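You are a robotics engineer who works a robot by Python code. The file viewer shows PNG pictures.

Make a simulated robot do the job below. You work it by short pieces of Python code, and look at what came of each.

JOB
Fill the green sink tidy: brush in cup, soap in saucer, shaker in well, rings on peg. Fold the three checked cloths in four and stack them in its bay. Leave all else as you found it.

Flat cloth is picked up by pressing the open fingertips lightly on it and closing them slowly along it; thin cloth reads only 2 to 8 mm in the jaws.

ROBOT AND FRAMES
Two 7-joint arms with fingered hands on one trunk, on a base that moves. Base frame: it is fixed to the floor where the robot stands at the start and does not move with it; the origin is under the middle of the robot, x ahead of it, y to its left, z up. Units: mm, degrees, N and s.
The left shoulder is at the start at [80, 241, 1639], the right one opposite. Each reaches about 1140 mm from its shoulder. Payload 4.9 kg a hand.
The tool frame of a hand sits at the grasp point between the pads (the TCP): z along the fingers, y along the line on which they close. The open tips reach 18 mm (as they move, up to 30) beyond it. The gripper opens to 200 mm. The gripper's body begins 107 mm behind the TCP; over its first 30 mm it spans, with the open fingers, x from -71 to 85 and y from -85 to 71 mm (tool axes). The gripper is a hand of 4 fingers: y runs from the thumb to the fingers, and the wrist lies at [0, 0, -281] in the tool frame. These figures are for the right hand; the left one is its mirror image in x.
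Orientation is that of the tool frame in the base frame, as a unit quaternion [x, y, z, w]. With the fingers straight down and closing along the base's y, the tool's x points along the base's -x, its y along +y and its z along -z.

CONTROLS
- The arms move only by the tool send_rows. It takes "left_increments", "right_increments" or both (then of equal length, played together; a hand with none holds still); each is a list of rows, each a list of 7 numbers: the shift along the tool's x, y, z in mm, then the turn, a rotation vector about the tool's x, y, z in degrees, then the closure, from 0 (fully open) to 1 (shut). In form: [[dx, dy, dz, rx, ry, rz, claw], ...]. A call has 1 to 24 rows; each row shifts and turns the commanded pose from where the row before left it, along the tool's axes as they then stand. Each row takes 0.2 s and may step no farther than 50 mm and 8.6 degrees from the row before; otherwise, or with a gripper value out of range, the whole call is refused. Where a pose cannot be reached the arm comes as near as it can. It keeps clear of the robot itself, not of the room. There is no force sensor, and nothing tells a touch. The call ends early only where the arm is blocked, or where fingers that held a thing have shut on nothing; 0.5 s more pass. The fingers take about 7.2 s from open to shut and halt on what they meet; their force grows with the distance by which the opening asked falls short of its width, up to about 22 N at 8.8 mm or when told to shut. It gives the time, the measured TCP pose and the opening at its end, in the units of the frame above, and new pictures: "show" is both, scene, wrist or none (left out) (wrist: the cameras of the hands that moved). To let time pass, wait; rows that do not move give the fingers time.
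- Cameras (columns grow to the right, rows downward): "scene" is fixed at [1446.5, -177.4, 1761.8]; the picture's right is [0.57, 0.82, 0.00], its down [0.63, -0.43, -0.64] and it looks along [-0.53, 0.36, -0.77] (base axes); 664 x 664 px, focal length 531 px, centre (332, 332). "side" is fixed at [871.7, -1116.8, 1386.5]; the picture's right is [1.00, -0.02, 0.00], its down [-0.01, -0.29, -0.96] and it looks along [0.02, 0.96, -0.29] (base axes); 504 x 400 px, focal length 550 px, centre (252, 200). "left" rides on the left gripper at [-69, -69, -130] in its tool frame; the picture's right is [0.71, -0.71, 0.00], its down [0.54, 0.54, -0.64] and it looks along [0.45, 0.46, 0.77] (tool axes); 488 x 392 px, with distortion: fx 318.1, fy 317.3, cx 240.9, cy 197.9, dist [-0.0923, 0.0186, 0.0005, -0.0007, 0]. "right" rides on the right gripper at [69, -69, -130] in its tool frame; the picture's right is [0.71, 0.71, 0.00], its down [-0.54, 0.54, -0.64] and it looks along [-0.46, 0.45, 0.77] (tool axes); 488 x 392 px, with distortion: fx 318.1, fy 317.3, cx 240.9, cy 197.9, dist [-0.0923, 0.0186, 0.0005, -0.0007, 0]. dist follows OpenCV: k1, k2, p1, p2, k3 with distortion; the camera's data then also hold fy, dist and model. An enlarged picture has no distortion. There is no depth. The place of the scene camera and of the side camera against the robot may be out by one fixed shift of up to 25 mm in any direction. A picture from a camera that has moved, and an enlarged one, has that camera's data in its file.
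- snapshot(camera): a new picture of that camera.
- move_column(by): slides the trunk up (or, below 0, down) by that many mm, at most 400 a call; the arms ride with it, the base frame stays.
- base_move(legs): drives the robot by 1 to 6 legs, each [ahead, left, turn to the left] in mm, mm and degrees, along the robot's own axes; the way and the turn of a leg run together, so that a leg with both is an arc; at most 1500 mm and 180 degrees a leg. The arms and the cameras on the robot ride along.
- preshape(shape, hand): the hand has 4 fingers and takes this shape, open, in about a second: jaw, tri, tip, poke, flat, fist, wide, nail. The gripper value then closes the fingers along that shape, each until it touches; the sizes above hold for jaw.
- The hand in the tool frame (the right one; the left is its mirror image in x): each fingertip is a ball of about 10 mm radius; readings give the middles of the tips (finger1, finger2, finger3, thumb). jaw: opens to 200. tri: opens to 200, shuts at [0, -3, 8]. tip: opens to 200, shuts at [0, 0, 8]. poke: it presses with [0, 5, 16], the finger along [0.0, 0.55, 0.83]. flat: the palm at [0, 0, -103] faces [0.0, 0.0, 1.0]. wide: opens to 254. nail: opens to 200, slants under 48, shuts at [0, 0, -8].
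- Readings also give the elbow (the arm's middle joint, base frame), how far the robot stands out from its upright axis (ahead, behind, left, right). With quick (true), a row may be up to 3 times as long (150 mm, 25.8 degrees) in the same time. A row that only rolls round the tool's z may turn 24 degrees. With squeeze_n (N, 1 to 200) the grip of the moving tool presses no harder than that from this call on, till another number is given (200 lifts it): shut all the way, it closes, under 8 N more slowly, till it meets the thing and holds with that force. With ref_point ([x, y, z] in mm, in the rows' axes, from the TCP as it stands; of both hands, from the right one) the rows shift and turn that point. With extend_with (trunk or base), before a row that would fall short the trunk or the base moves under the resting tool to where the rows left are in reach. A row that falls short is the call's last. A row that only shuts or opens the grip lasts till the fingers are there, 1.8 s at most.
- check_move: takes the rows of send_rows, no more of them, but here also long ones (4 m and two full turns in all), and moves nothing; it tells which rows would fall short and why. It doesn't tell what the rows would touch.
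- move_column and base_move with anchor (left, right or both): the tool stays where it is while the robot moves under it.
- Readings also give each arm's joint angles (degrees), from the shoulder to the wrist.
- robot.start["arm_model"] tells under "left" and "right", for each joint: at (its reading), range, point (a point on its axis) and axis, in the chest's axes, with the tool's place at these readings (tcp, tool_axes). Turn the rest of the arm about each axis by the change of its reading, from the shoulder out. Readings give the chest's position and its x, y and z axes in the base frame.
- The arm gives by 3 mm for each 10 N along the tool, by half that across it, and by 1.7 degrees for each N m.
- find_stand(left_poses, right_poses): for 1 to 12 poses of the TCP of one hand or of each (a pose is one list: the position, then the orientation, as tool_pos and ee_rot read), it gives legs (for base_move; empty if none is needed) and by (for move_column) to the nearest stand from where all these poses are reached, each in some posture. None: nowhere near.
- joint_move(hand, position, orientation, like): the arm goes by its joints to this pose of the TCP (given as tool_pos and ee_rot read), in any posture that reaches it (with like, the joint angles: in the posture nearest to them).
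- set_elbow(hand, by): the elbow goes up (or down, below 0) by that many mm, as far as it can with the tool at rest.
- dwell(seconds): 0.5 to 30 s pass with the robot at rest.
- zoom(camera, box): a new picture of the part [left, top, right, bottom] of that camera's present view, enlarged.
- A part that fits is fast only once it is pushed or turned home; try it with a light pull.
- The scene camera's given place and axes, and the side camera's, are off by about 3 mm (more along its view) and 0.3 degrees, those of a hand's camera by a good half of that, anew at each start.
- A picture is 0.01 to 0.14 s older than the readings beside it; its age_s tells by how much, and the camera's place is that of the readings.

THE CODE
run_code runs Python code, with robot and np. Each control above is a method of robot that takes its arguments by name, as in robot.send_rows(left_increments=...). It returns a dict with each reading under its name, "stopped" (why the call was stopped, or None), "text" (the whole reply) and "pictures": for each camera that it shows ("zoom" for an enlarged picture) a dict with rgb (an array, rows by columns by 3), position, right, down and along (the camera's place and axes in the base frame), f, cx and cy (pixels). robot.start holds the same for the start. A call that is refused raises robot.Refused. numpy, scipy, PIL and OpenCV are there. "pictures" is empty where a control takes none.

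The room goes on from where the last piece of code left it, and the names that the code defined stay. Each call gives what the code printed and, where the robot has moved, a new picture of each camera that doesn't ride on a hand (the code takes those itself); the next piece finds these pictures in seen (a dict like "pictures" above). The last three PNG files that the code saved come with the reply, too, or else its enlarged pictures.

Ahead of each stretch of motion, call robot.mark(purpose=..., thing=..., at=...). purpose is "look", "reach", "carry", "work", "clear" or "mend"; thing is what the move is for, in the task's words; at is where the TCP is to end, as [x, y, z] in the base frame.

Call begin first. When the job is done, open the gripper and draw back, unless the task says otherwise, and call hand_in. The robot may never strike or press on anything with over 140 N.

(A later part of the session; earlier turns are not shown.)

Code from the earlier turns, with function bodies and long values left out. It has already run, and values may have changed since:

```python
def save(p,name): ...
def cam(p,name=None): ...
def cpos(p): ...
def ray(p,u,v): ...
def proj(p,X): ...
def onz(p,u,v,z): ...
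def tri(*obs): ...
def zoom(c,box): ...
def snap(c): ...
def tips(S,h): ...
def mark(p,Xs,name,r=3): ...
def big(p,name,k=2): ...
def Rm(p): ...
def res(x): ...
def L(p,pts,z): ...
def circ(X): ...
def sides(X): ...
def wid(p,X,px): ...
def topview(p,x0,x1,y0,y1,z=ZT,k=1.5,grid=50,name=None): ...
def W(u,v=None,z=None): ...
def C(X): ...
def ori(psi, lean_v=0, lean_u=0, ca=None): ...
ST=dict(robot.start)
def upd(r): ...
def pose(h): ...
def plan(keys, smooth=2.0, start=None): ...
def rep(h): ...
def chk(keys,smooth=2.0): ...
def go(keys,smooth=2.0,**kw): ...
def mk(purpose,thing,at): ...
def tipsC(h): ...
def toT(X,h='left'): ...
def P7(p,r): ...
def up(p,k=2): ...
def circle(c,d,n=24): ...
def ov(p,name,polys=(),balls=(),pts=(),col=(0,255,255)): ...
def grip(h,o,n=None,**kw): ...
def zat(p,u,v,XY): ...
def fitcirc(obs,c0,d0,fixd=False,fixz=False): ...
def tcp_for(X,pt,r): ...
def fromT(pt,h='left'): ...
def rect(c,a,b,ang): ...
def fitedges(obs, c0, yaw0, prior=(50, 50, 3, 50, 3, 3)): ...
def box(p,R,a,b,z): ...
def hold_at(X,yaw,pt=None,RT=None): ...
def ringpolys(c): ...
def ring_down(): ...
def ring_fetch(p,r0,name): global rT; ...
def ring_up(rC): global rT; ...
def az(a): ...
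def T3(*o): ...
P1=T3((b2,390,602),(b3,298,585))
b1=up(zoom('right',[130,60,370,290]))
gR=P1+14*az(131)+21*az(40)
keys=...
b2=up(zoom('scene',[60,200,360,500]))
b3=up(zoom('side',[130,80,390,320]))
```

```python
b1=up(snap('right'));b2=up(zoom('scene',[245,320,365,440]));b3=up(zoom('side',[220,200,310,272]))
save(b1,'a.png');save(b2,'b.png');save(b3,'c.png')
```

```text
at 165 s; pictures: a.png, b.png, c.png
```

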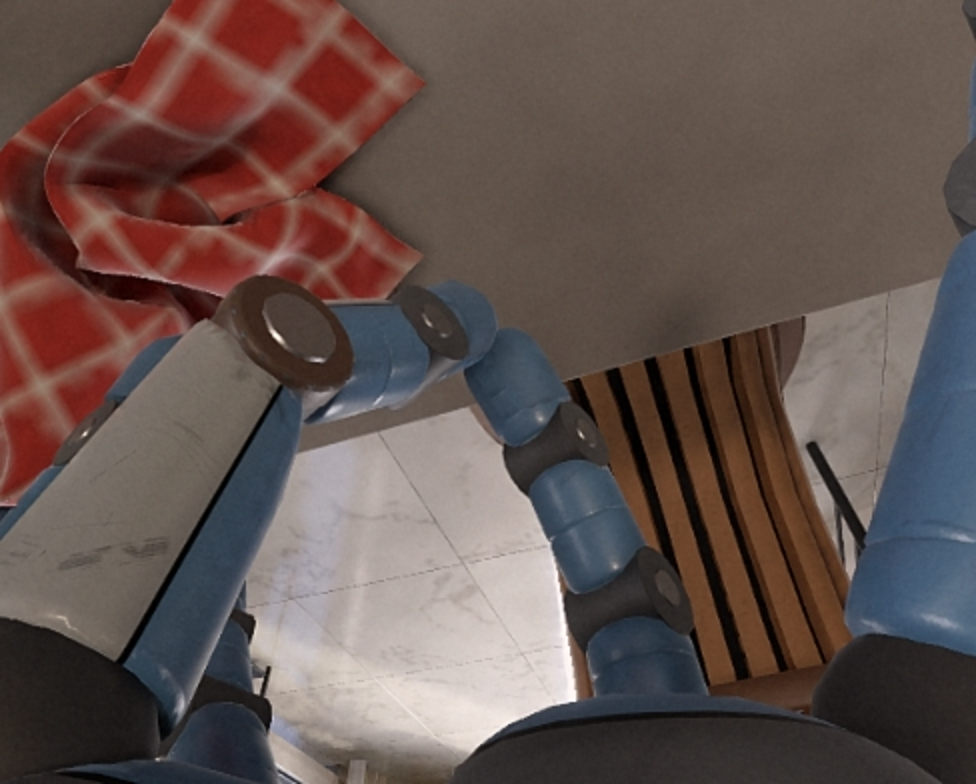

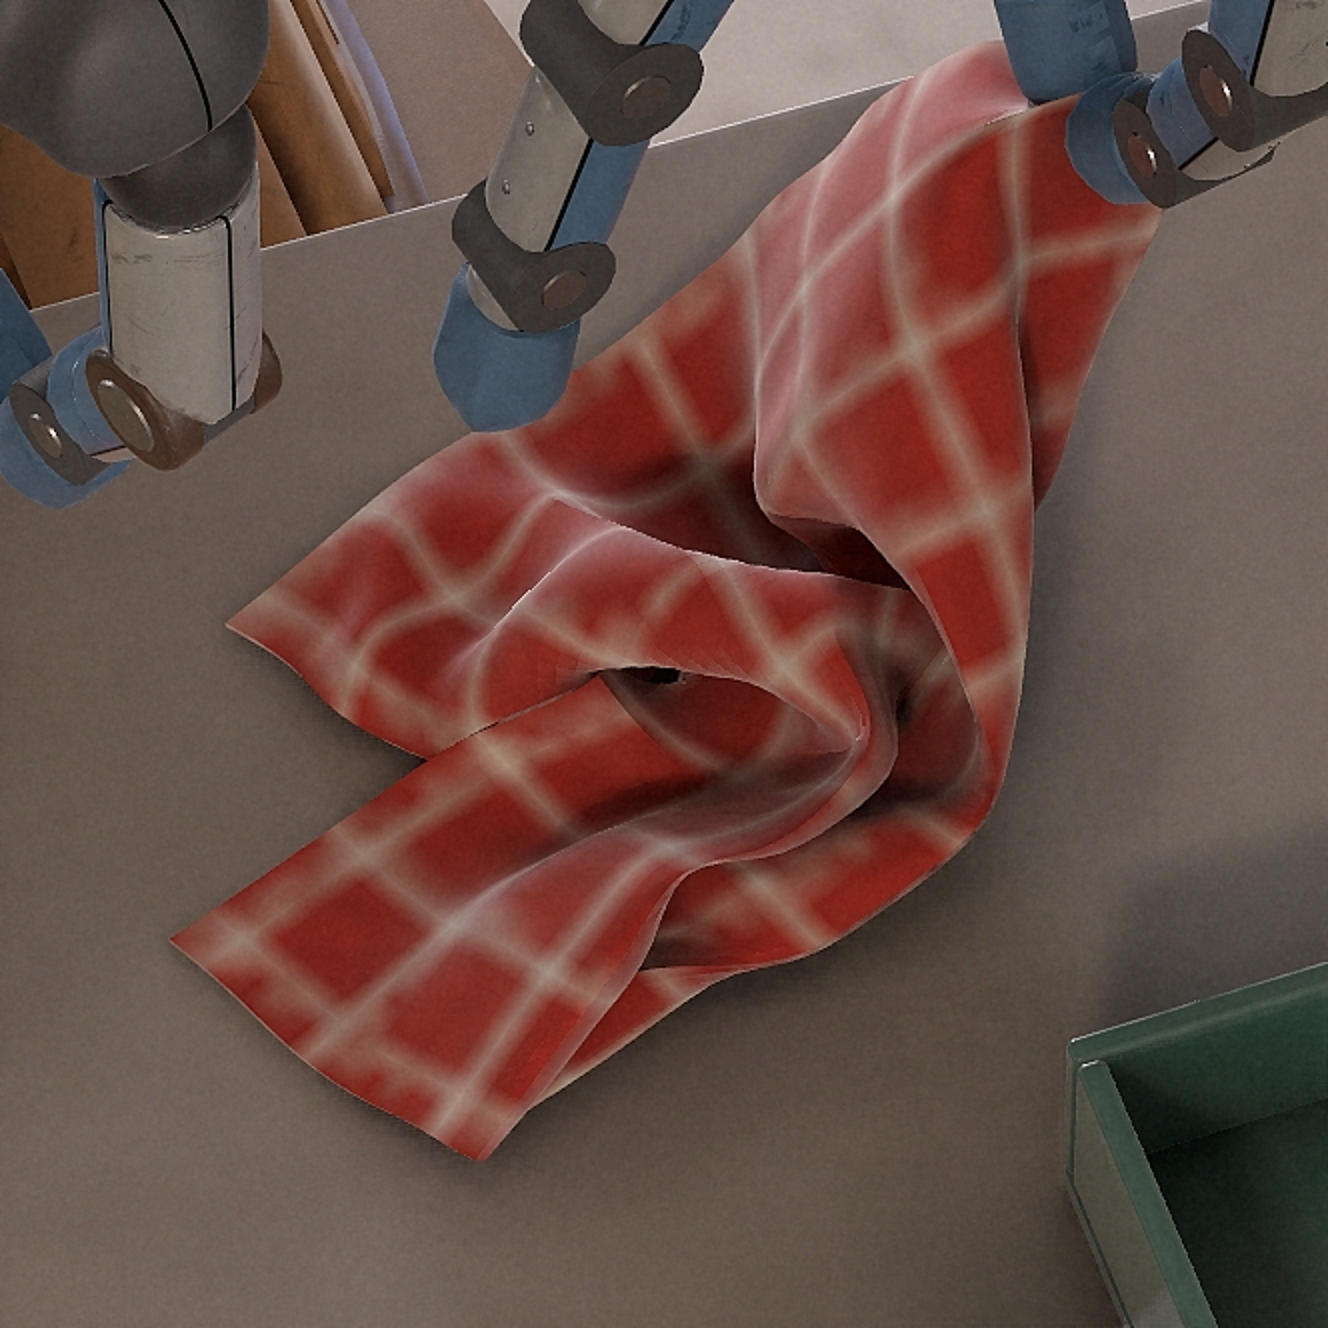

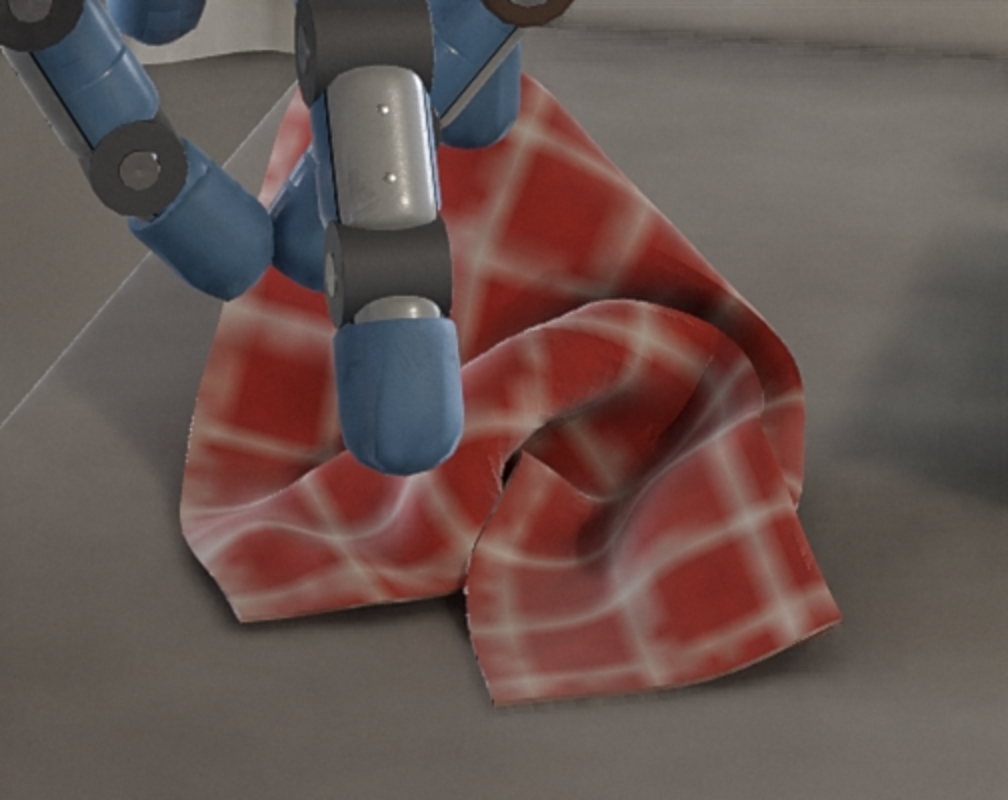

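```python
P1=T3((b2,226,626),(b3,241,622),(b1,423,256));e1=T3((b2,385,505),(b3,203,552));e3=T3((b2,430,758),(b3,465,592));T3((b2,450,605),(b3,345,540))
for e in(e1,e3): d=e-P1;print(np.degrees(np.arctan2(d[1],d[0])),np.linalg.norm(d))
A=np.degrees(np.arctan2(*(e1-P1)[[1,0]]));B=np.degrees(np.arctan2(*(e3-P1)[[1,0]]))
c1_=P1+4*az(B)+10*az(A);c2_=P1+55*az(B)+29*az(A);gR=(c1_+c2_)/2;d=c2_-c1_;aa=np.degrees(np.arctan2(d[1],d[0]));print(gR,aa,np.linalg.norm(d))
ov(b2,'b.png',pts=[W(*c1_[:2],912),W(*c2_[:2],912),W(*c2_[:2],935)])
```

```text
[818.9 278.1 912.5] [0.7, 0.4, 0.7]
[802.1 311.3 912.9] [0.3, 0.3]
[859.5 303.7 913.6] [1.1, 1.1]
[831.3 315.6 917.4] [0.5, 0.5]
116.83128014171594 37.22057280477386
32.29715788485918 48.05886449407778
[835.  311.2 912.5] 52.0019285199711 56.09456463370776
at 165 s; pictures: b.png
```

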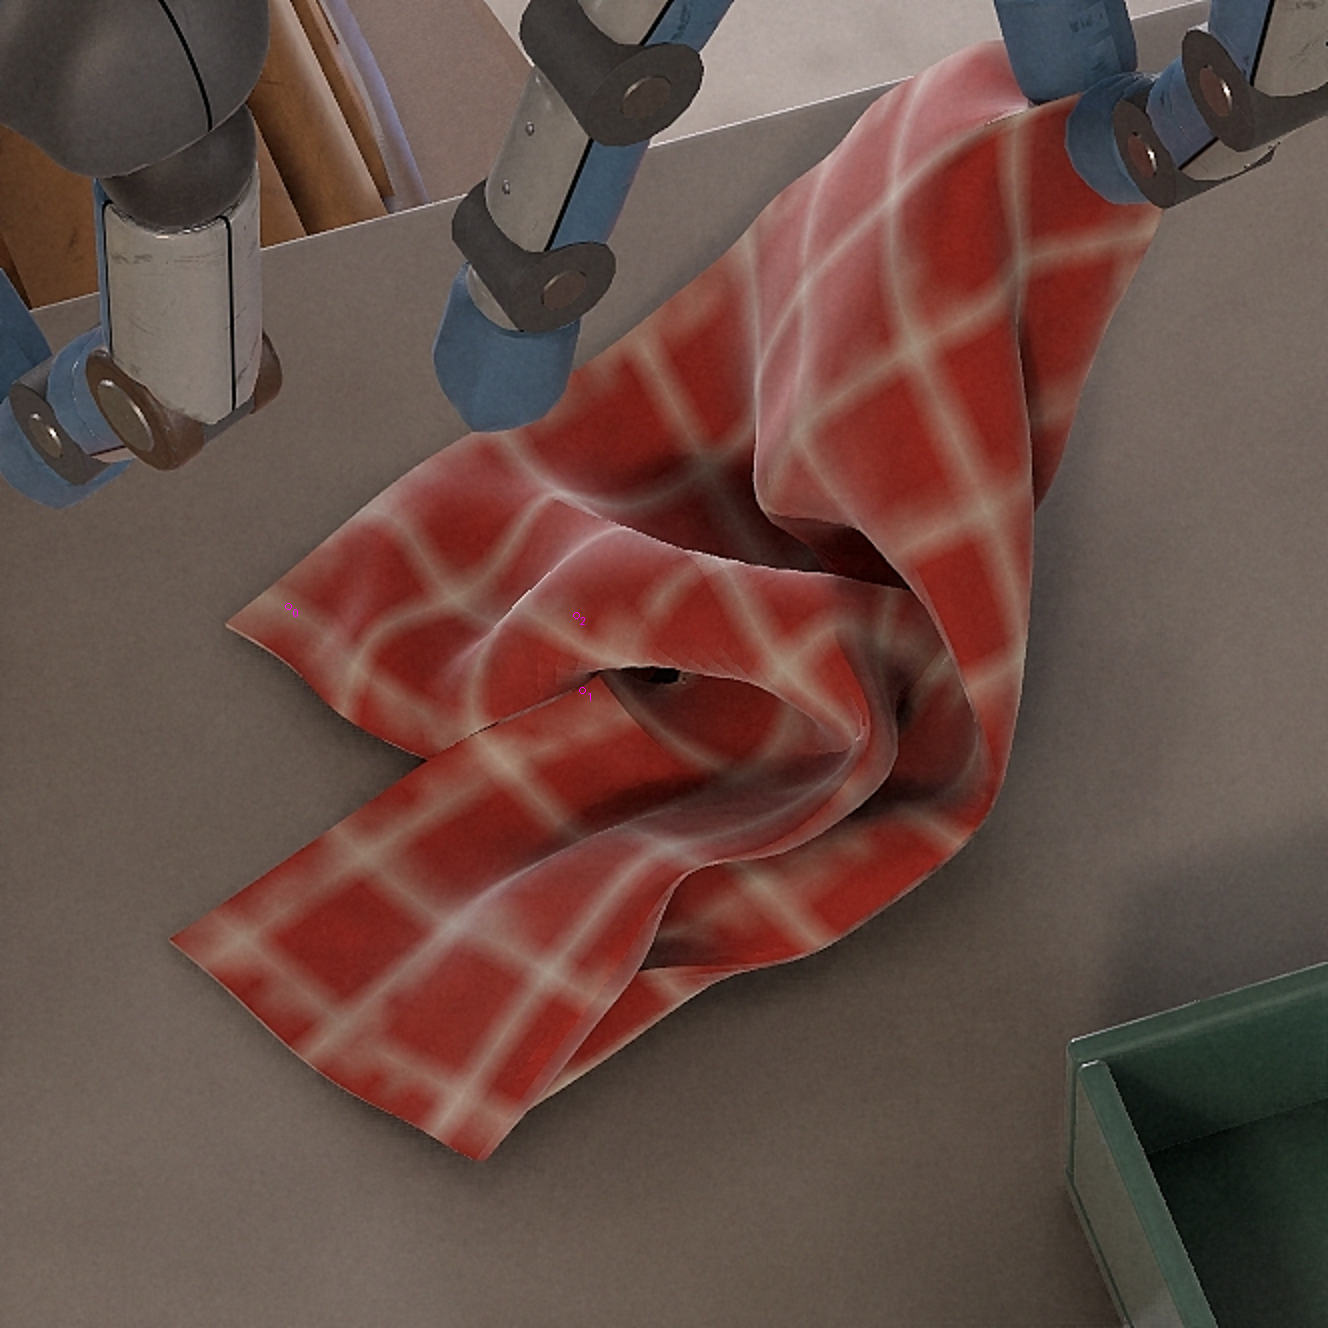

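```python
mk('mend','red cloth',W(gR[0],gR[1],929))
keys=[{'left':(W(830,482,968),ori(-92),None),'right':(W(gR[0],gR[1]-25,995),ori(135),36),'v':15},{'right':(W(gR[0],gR[1]-3,972),ori(142),38),'v':15}]
chk(keys);go(keys)
b1=up(zoom('right',[130,60,370,290]));b2=up(zoom('scene',[245,320,365,440]));b3=up(zoom('side',[220,200,310,272]))
ov(b1,'a.png',pts=[W(P1),W(*c1_[:2],912),W(*c2_[:2],912)]);ov(b3,'c.png',pts=[W(P1)]);print(ST['left_fingertips'])
```

```text
rows 11
every row is in reach
left fingertips at the last pose, as now bent (base frame): [[893.0, 141.0, 961.0], [935.0, 247.0, 959.0], [960.0, 362.0, 961.0], [917.0, 254.0, 957.0]]
right fingertips at the last pose, as now bent (base frame): [[966.0, -23.0, 974.0], [881.0, 78.0, 964.0], [808.0, 188.0, 973.0], [894.0, 88.0, 964.0]]
rows 11 t 168.3
left tcp [830.  482.7 967.7] zaxis [-0.1 -0.2] psi -91.8 w 0.0 elbow [ 595.3  142.9 1242. ] q [-51.4, 73.0, 93.6, 110.7, -72.7, -93.0, -63.1]
right tcp [835.2 309.  971.5] zaxis [ 0.2 -0. ] psi 141.9 w 37.8 elbow [ 745.5  -89.1 1317. ] q [13.4, 83.3, -98.7, 94.1, 82.3, -82.0, -148.2]
[[-116.3, 0.0, 6.1], [-2.5, 8.8, 8.0], [115.0, -0.3, 5.8], [0.1, -10.2, 9.8]]
at 169 s; pictures: scene, side, a.png, c.png
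```

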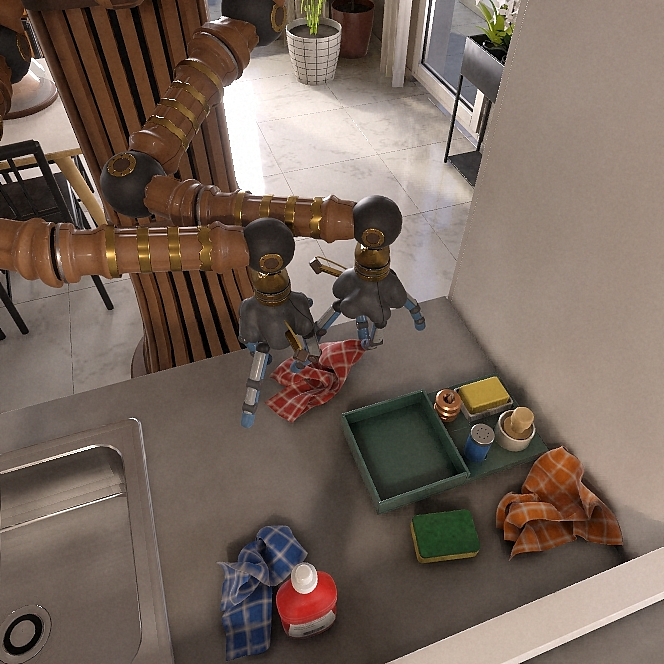

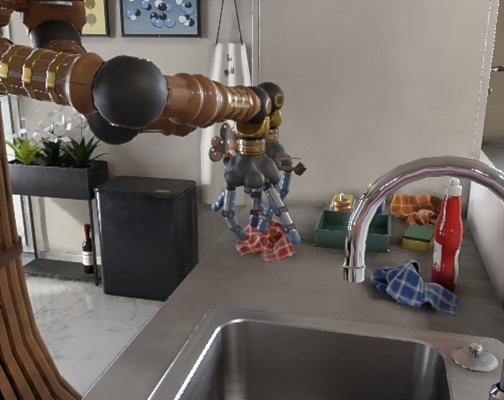

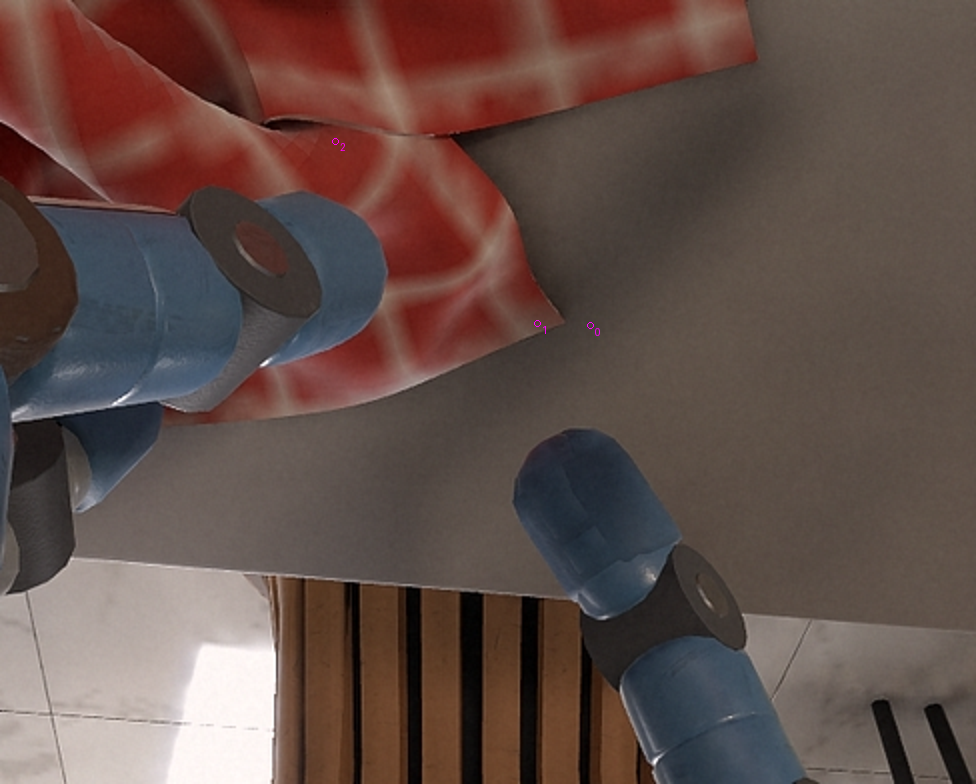

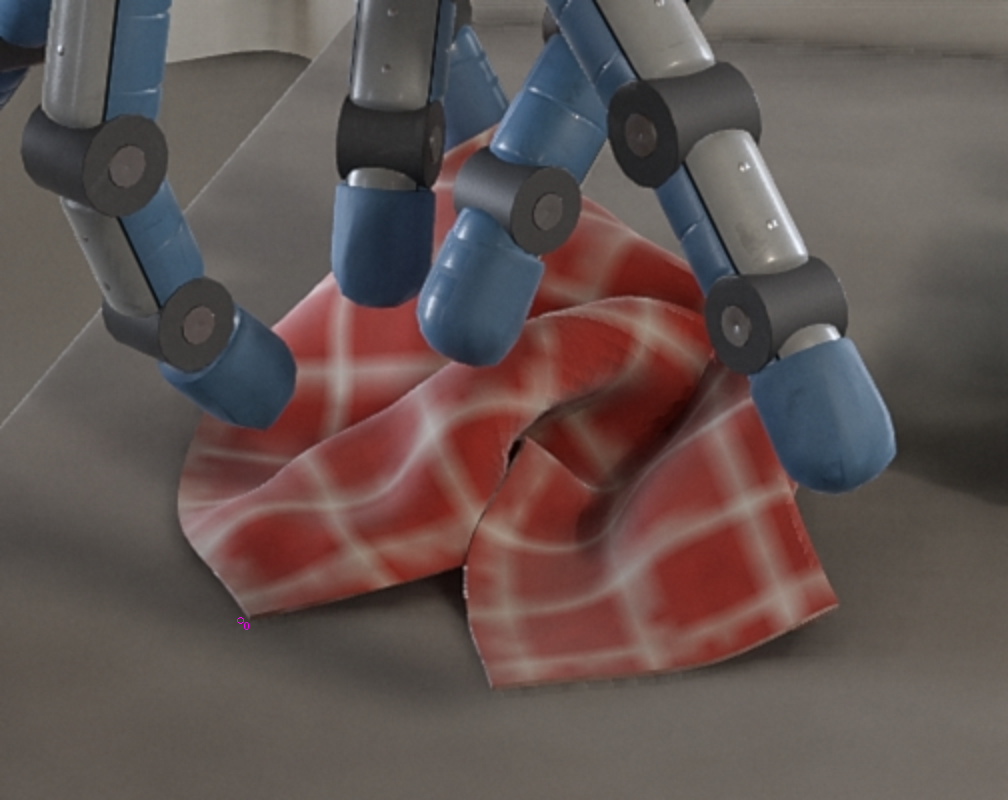

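```python
P1n=T3((b1,565,321),(b3,250,617));gR=gR+(P1n-P1)*[1,1,0]+2*az(A)+1.5*az(B);print(gR)
go([{'right':(W(gR[0],gR[1],950),ori(142),38),'v':10},{'right':(W(gR[0],gR[1],929),ori(142),38),'v':7}])
save(up(zoom('right',[130,60,370,290])),'a.png')
grip('right',0);rep('right');print(ST['left_fingertips'])
save(up(zoom('right',[130,60,370,290])),'b.png');save(up(zoom('side',[220,200,310,272])),'c.png')
```

```text
[819.2 283.5 911.4] [0.4, 0.4]
[835.7 319.3 912.5]
rows 8 t 173.3
right tcp [835.9 319.7 930.9] zaxis [0.  0.1] psi 141.9 w 37.1 elbow [ 743.5  -74.1 1294. ] q [11.6, 80.4, -100.7, 90.9, 79.8, -79.7, -148.9]
grip None 176.2 0.0 [[133.3, 0.1, -3.4], [0.1, 6.4, 11.9], [-127.4, 0.1, 1.4], [0.5, -12.2, 10.7]]
right tcp [835.6 319.5 933. ] zaxis [ 0.1 -0. ] psi 141.9 w 0.0 elbow [ 743.5  -74.1 1295. ] q [11.6, 80.5, -100.6, 91.0, 79.9, -79.8, -148.9]
[[-116.3, 0.0, 6.1], [-1.2, 8.9, 7.8], [115.0, -0.3, 5.8], [0.1, -10.2, 9.8]]
at 177 s; pictures: scene, side, a.png, b.png, c.png
```

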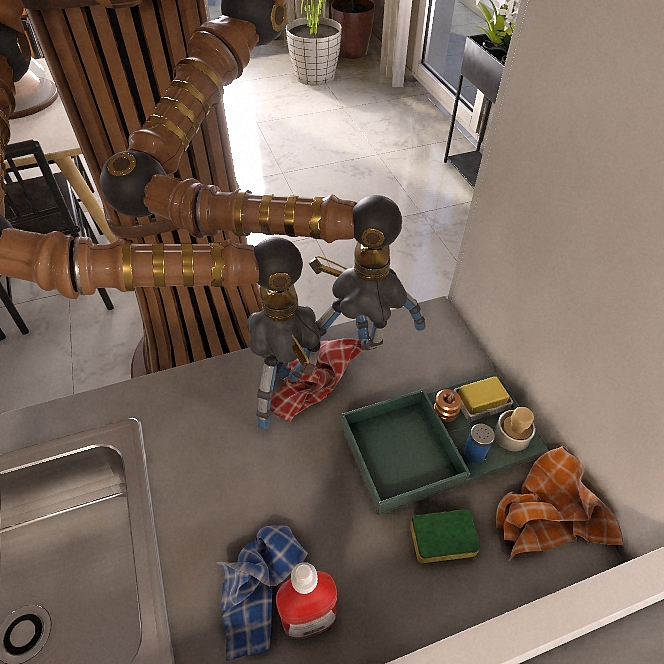

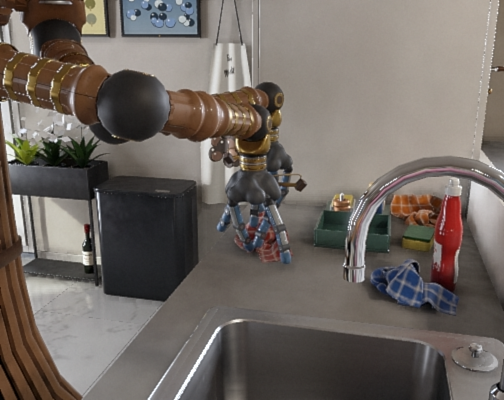

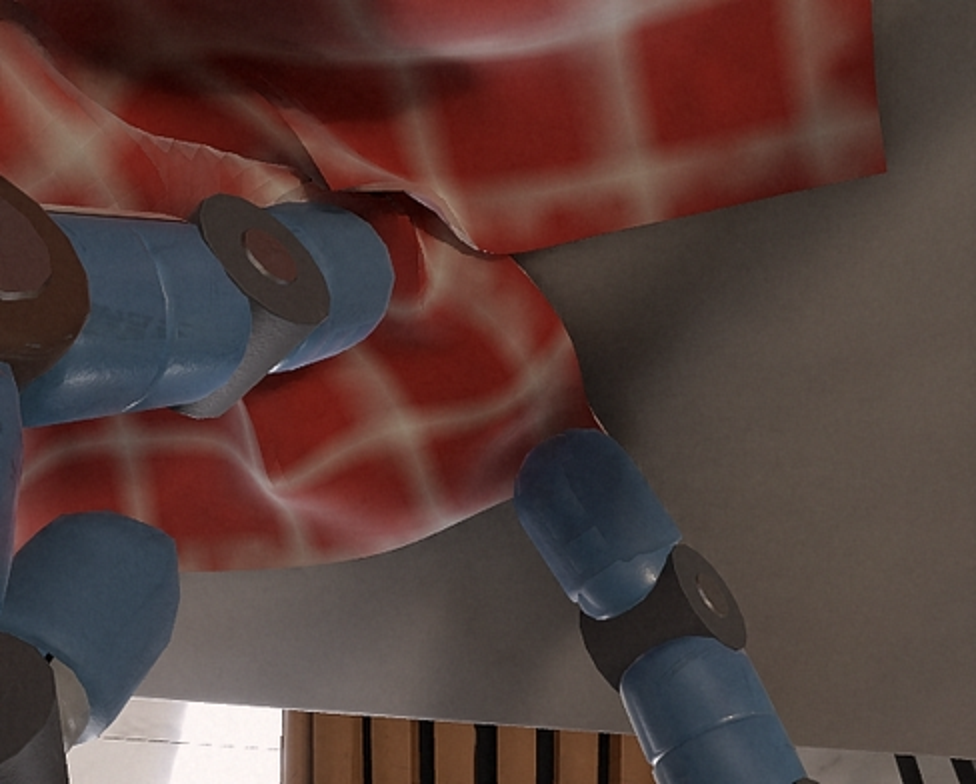

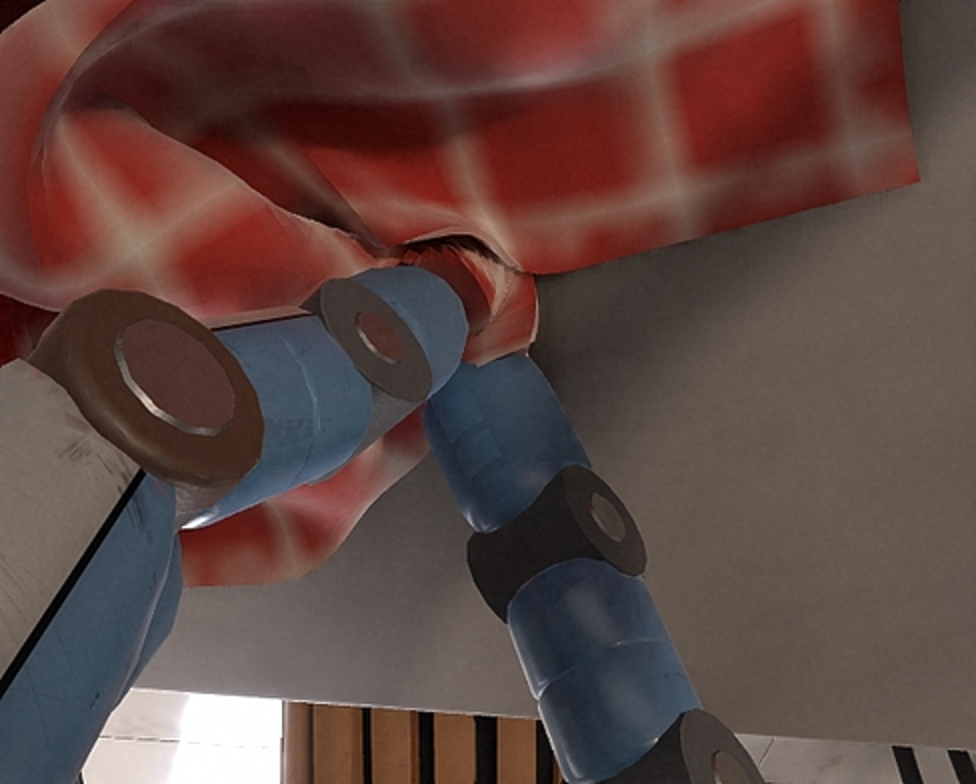

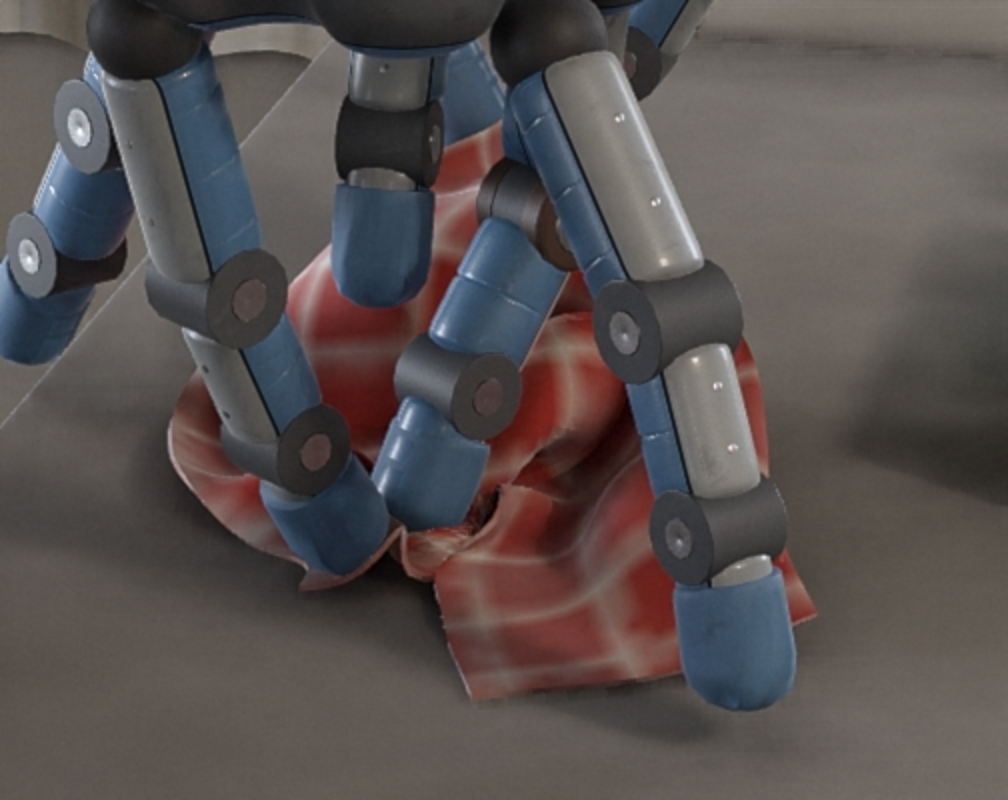

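```python
mk('work','red cloth',W(830,215,1200))
keys=[{'right':(W(835,310,965),ori(138),None),'left':(W(830,482,975),ori(-90),None),'v':12},
      {'right':(W(830,225,1060),ori(118),None),'left':(W(830,415,1060),ori(-78),None),'v':30}]
go(keys);print(ST['left_fingertips'],ST['right_fingertips'])
b1=up(zoom('right',[130,60,370,290]));b2=up(zoom('scene',[200,270,380,450]));b3=up(zoom('side',[190,150,350,280]))
save(b1,'a.png');save(b2,'b.png');save(b3,'c.png')
```

```text
rows 10 t 179.8
left tcp [ 829.8  415.8 1059.8] zaxis [0.  0.3] psi -78.2 w 0.0 elbow [ 566.    97.8 1302. ] q [-58.1, 80.3, 87.4, 113.6, -81.9, -96.1, -44.9]
right tcp [ 830.8  225.1 1056.1] zaxis [-0.5 -0. ] psi 118.3 w 0.0 elbow [ 731.8 -173.5 1360. ] q [24.4, 88.3, -93.3, 104.3, 87.9, -87.5, -126.4]
[[-116.3, 0.0, 6.1], [-2.8, 8.9, 8.0], [115.0, -0.3, 5.8], [0.1, -10.2, 9.8]] [[116.1, 0.0, 7.0], [0.1, 6.4, 11.9], [-129.1, -0.2, 0.8], [0.5, -12.2, 10.7]]
at 180 s; pictures: scene, side, a.png, b.png, c.png
```

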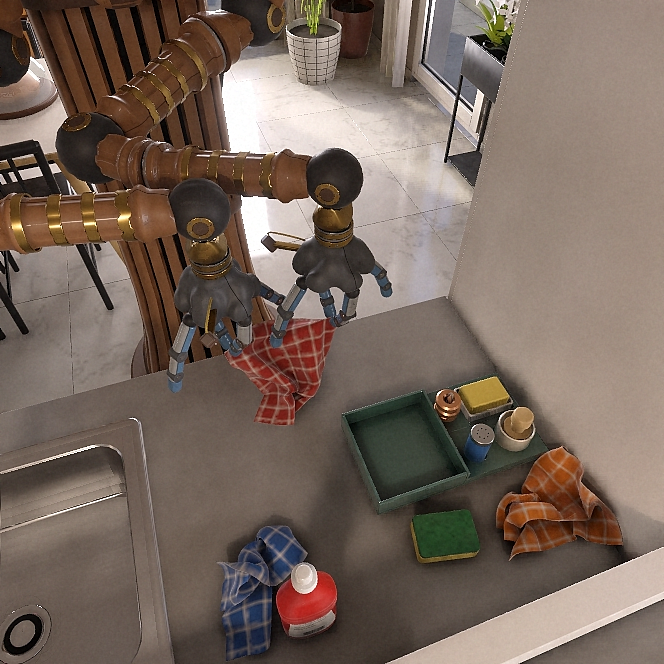

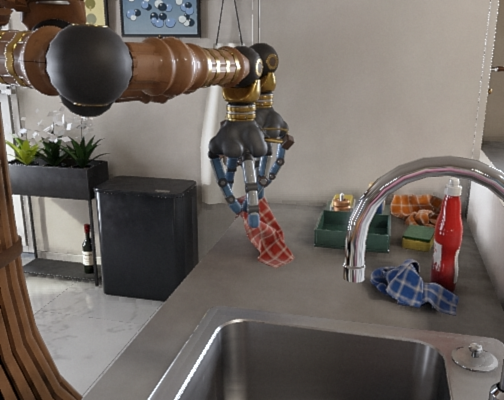

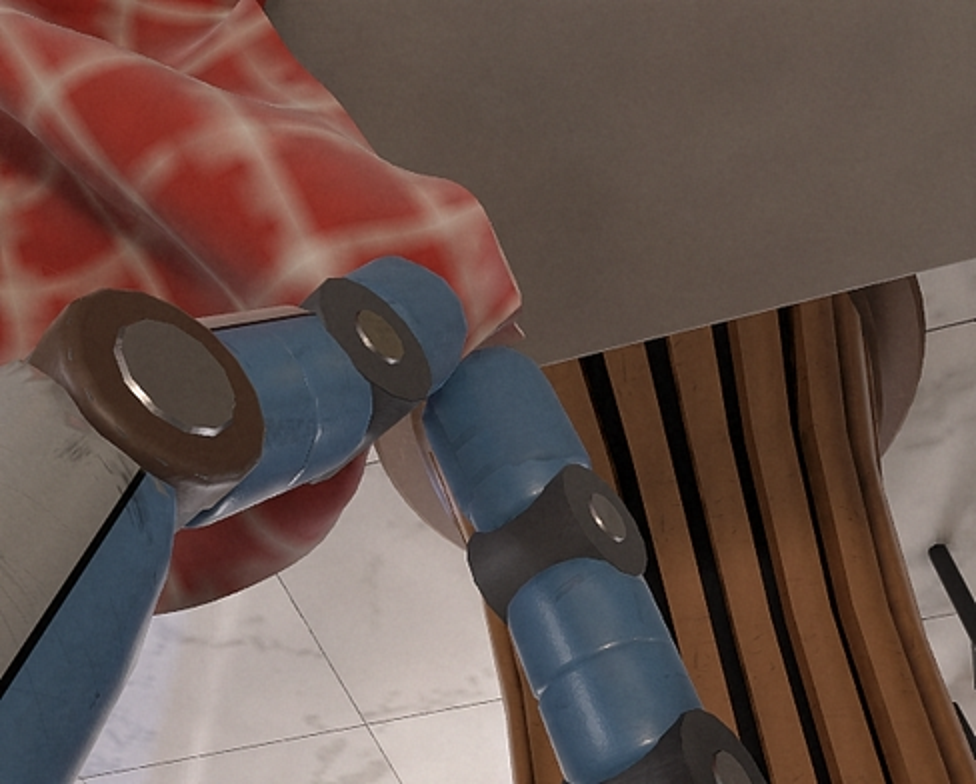

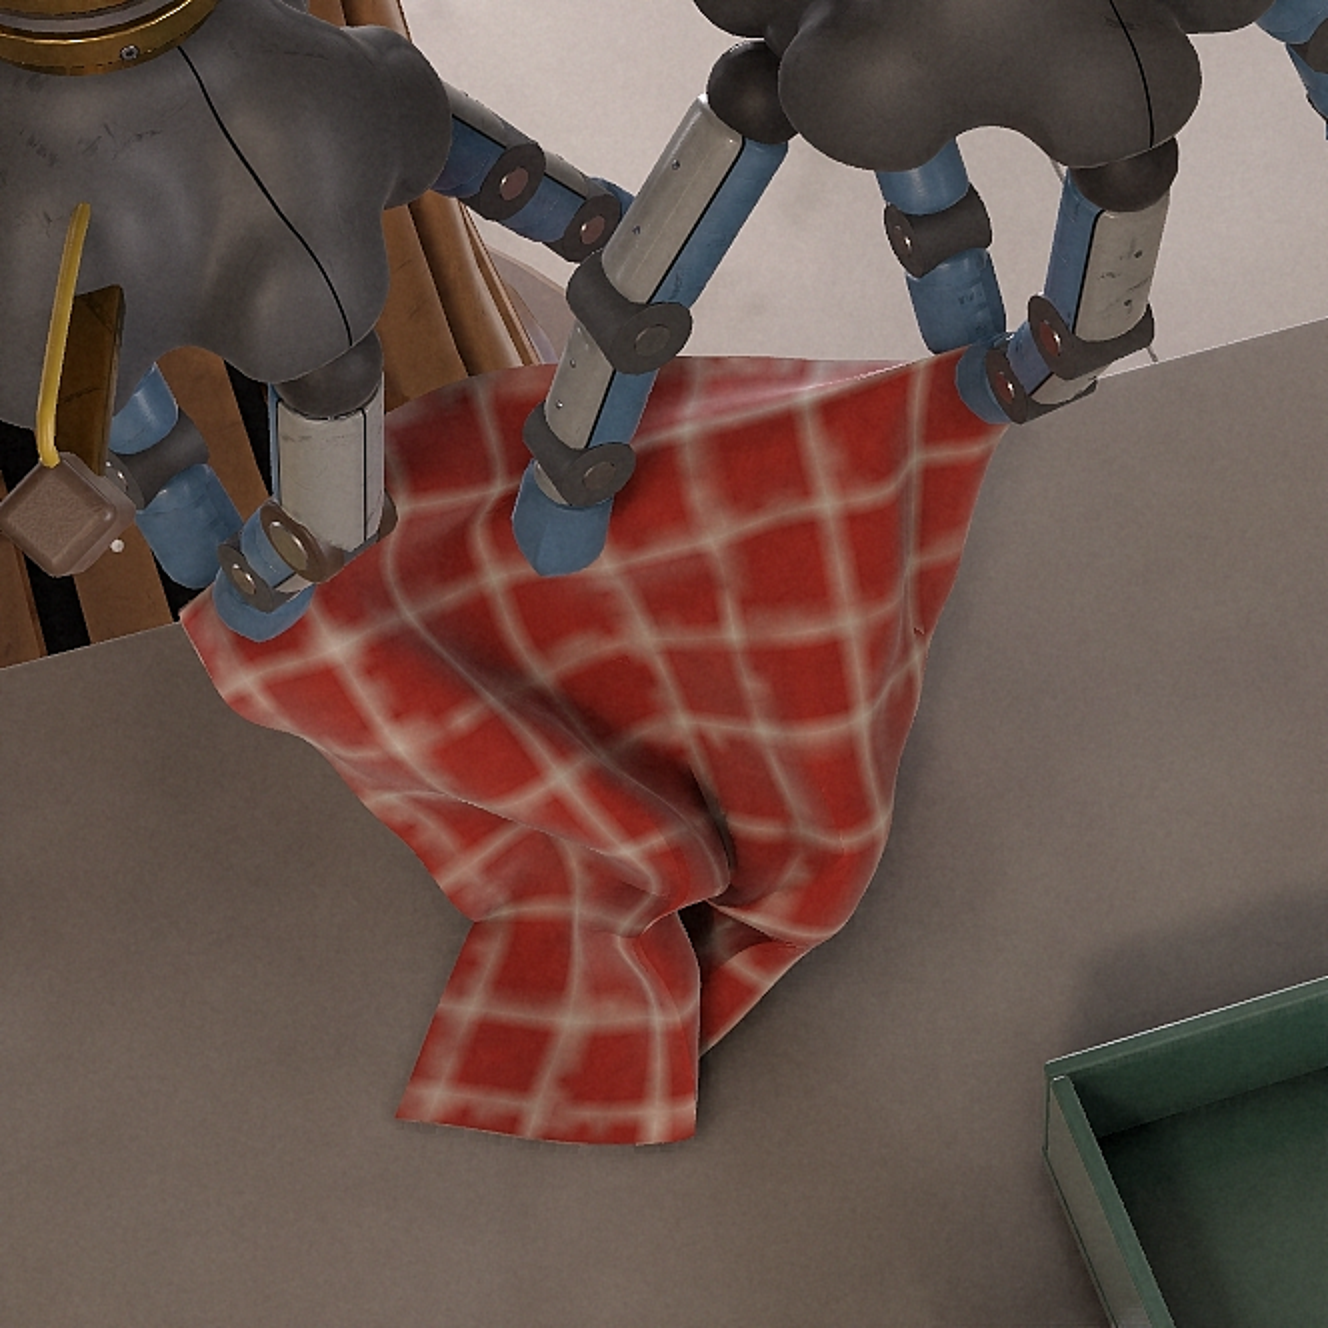

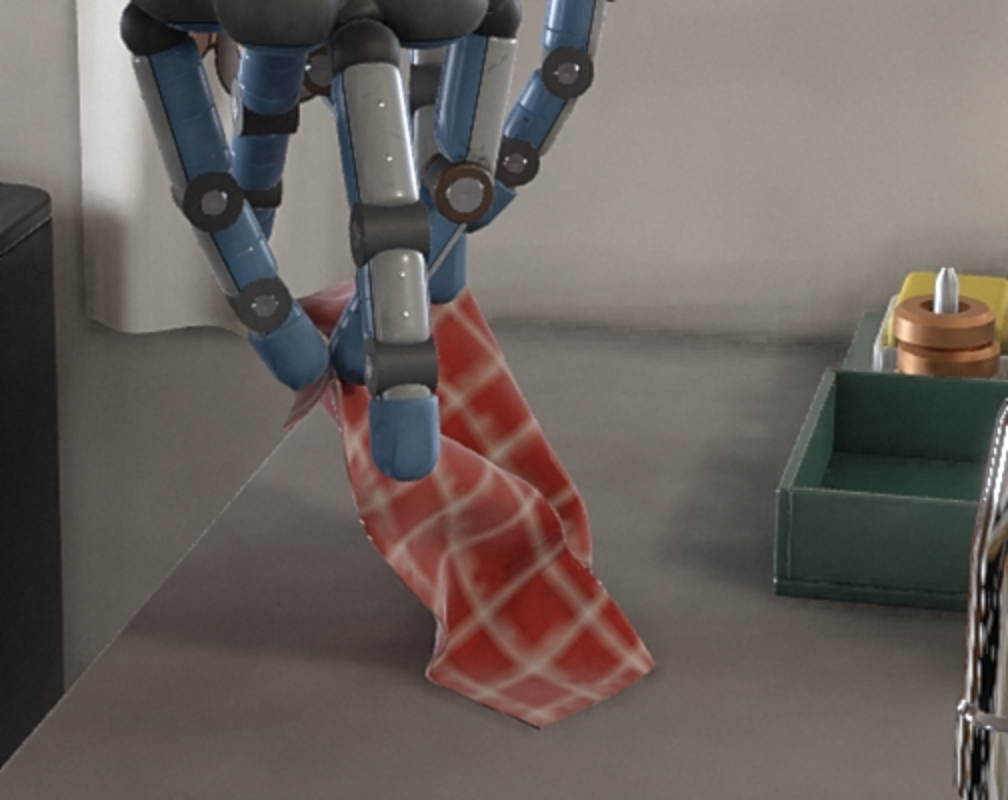

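```python
keys=[{'right':(W(820,112,1195),ori(108),None),'left':(W(820,324,1195),ori(-78),None),'v':35}]
go(keys);print(ST['left_fingertips'],ST['right_fingertips'])
b2=up(zoom('scene',[100,220,340,460]));b3=up(zoom('side',[150,90,370,300]))
save(b2,'b.png');save(b3,'c.png')
```

```text
rows 8 t 184.9
left tcp [ 820.2  324.1 1194.9] zaxis [-0.  -0.3] psi -78.1 w 0.0 elbow [ 511.1   55.2 1423. ] q [-67.0, 95.3, 80.7, 111.9, -98.1, -96.9, -35.8]
right tcp [ 819.3  112.  1194.9] zaxis [ 0.3 -0. ] psi 107.9 w 0.0 elbow [ 682.1 -273.8 1437. ] q [38.8, 97.3, -81.9, 112.9, 99.4, -94.7, -121.0]
[[-116.3, 0.0, 6.1], [-2.0, 9.6, 8.4], [115.0, -0.3, 5.8], [0.1, -10.2, 9.8]] [[116.1, 0.0, 7.0], [0.1, 6.4, 11.9], [-129.1, -0.2, 0.8], [0.5, -12.2, 10.7]]
at 185 s; pictures: scene, side, b.png, c.png
```

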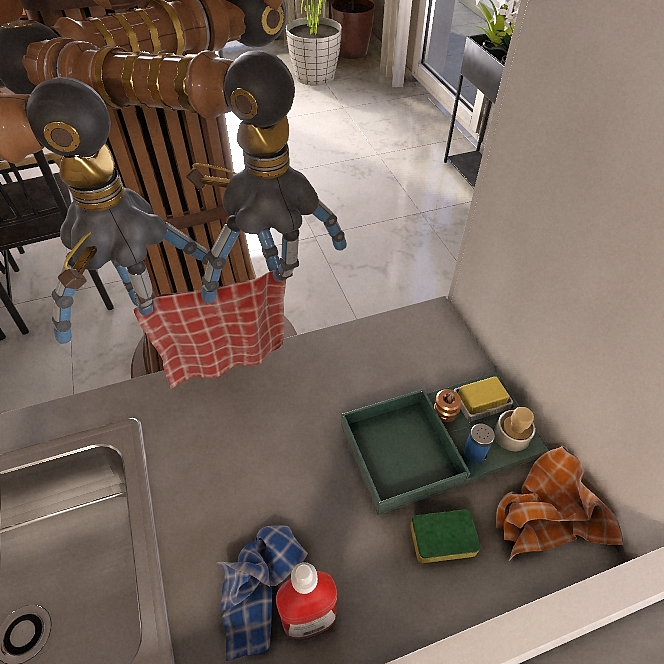

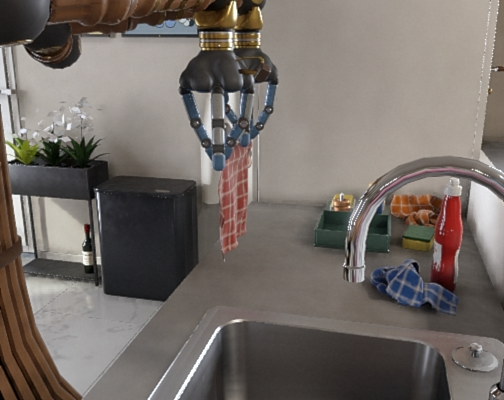

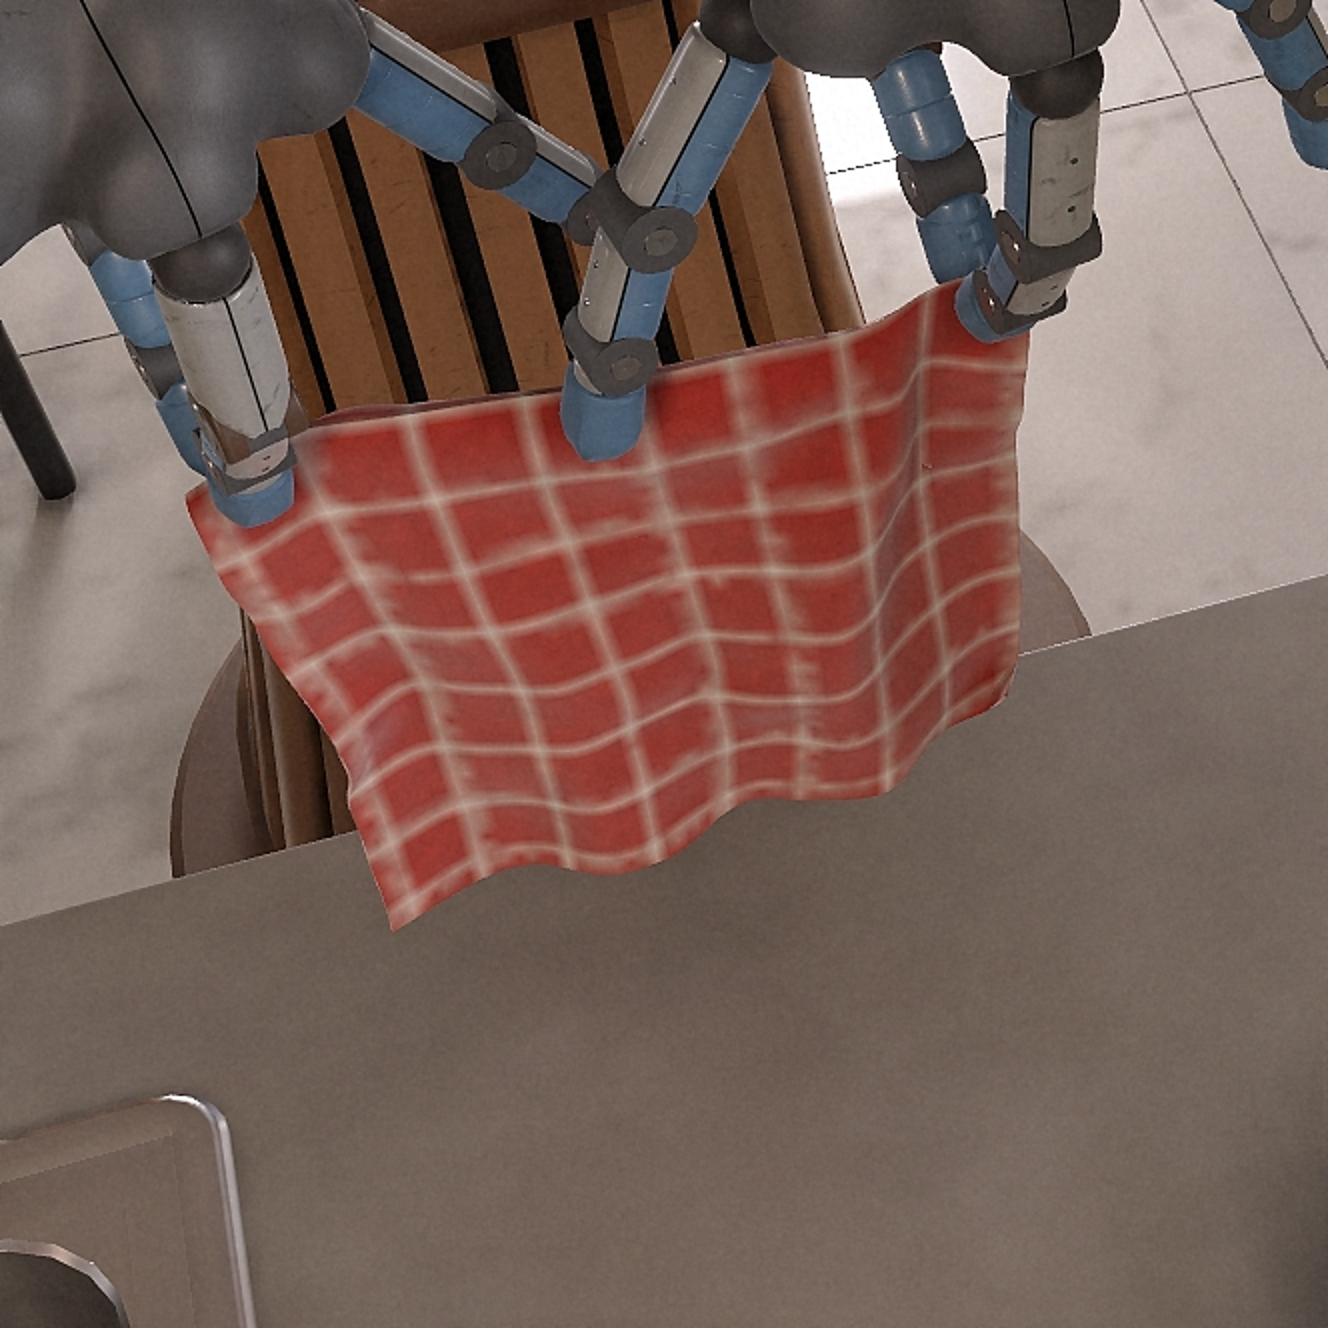

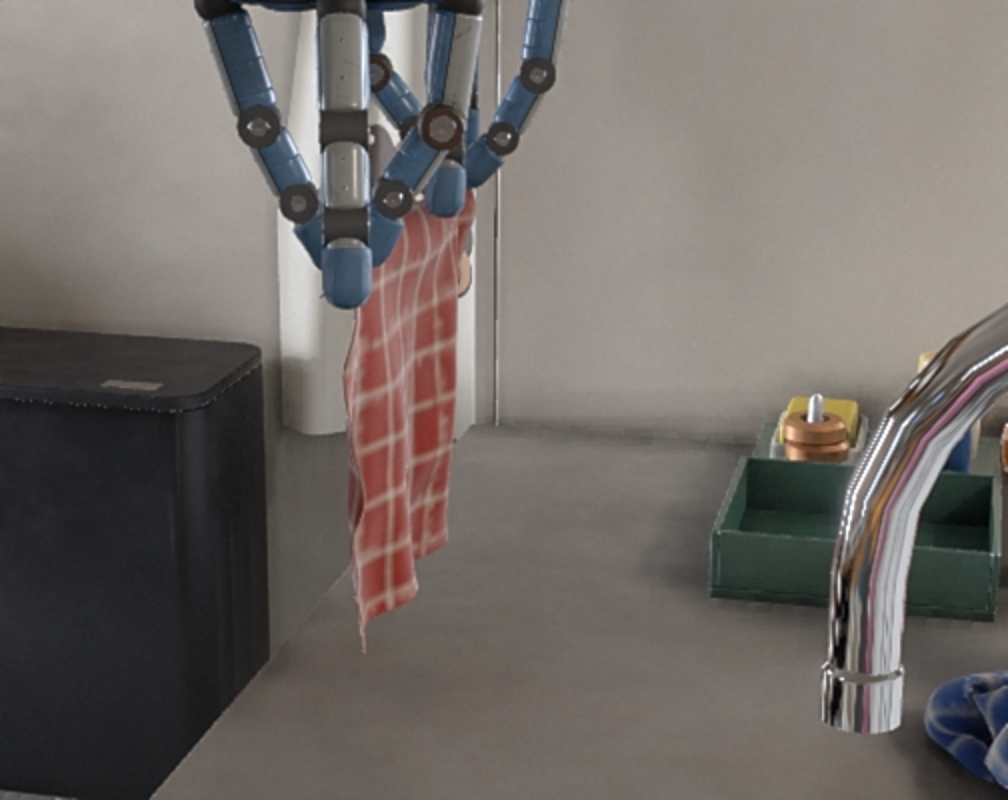

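```python
T3((b2,392,932),(b3,364,654));T3((b2,1005,700),(b3,447,545))
def both(u,z,vR=112,vL=326,pr=108,pl=-78,**k): return dict({'right':(W(u,vR,z),ori(pr),None),'left':(W(u,vL,z),ori(pl),None)},**k)
mk('work','red cloth',W(1035,219,1002))
keys=[both(822,1160,v=25),both(890,1112,v=25),both(975,1045,v=25),both(1035,1002,v=20)]
chk(keys);go(keys)
b2=up(zoom('scene',[150,320,400,570]));b3=up(zoom('side',[210,150,400,310]))
save(b2,'b.png');save(b3,'c.png');save(up(snap('right')),'a.png')
```

```text
[828.9 104.8 970.3] [0.0, 0.0]
[808.  319.6 960. ] [11.3, 11.3]
rows 15
every row is in reach
left fingertips at the last pose, as now bent (base frame): [[1079.0, -68.0, 996.0], [1093.0, 45.0, 993.0], [1090.0, 162.0, 997.0], [1074.0, 48.0, 992.0]]
right fingertips at the last pose, as now bent (base frame): [[1034.0, -276.0, 996.0], [1021.0, -161.0, 991.0], [1022.0, -31.0, 1001.0], [1040.0, -160.0, 991.0]]
rows 15 t 188.9
left tcp [1034.8  326.7 1002.8] zaxis [-0.1 -0.1] psi -78.1 w 0.0 elbow [ 647.8  178.8 1323. ] q [-43.3, 83.4, 92.5, 68.4, -84.5, -85.4, -15.6]
right tcp [1034.6  111.1 1001.9] zaxis [-0.1  0.1] psi 107.8 w 0.0 elbow [ 730.3 -167.7 1328. ] q [23.8, 84.2, -93.8, 70.5, 85.6, -84.6, -148.7]
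at 191 s; pictures: scene, side, b.png, c.png, a.png
```

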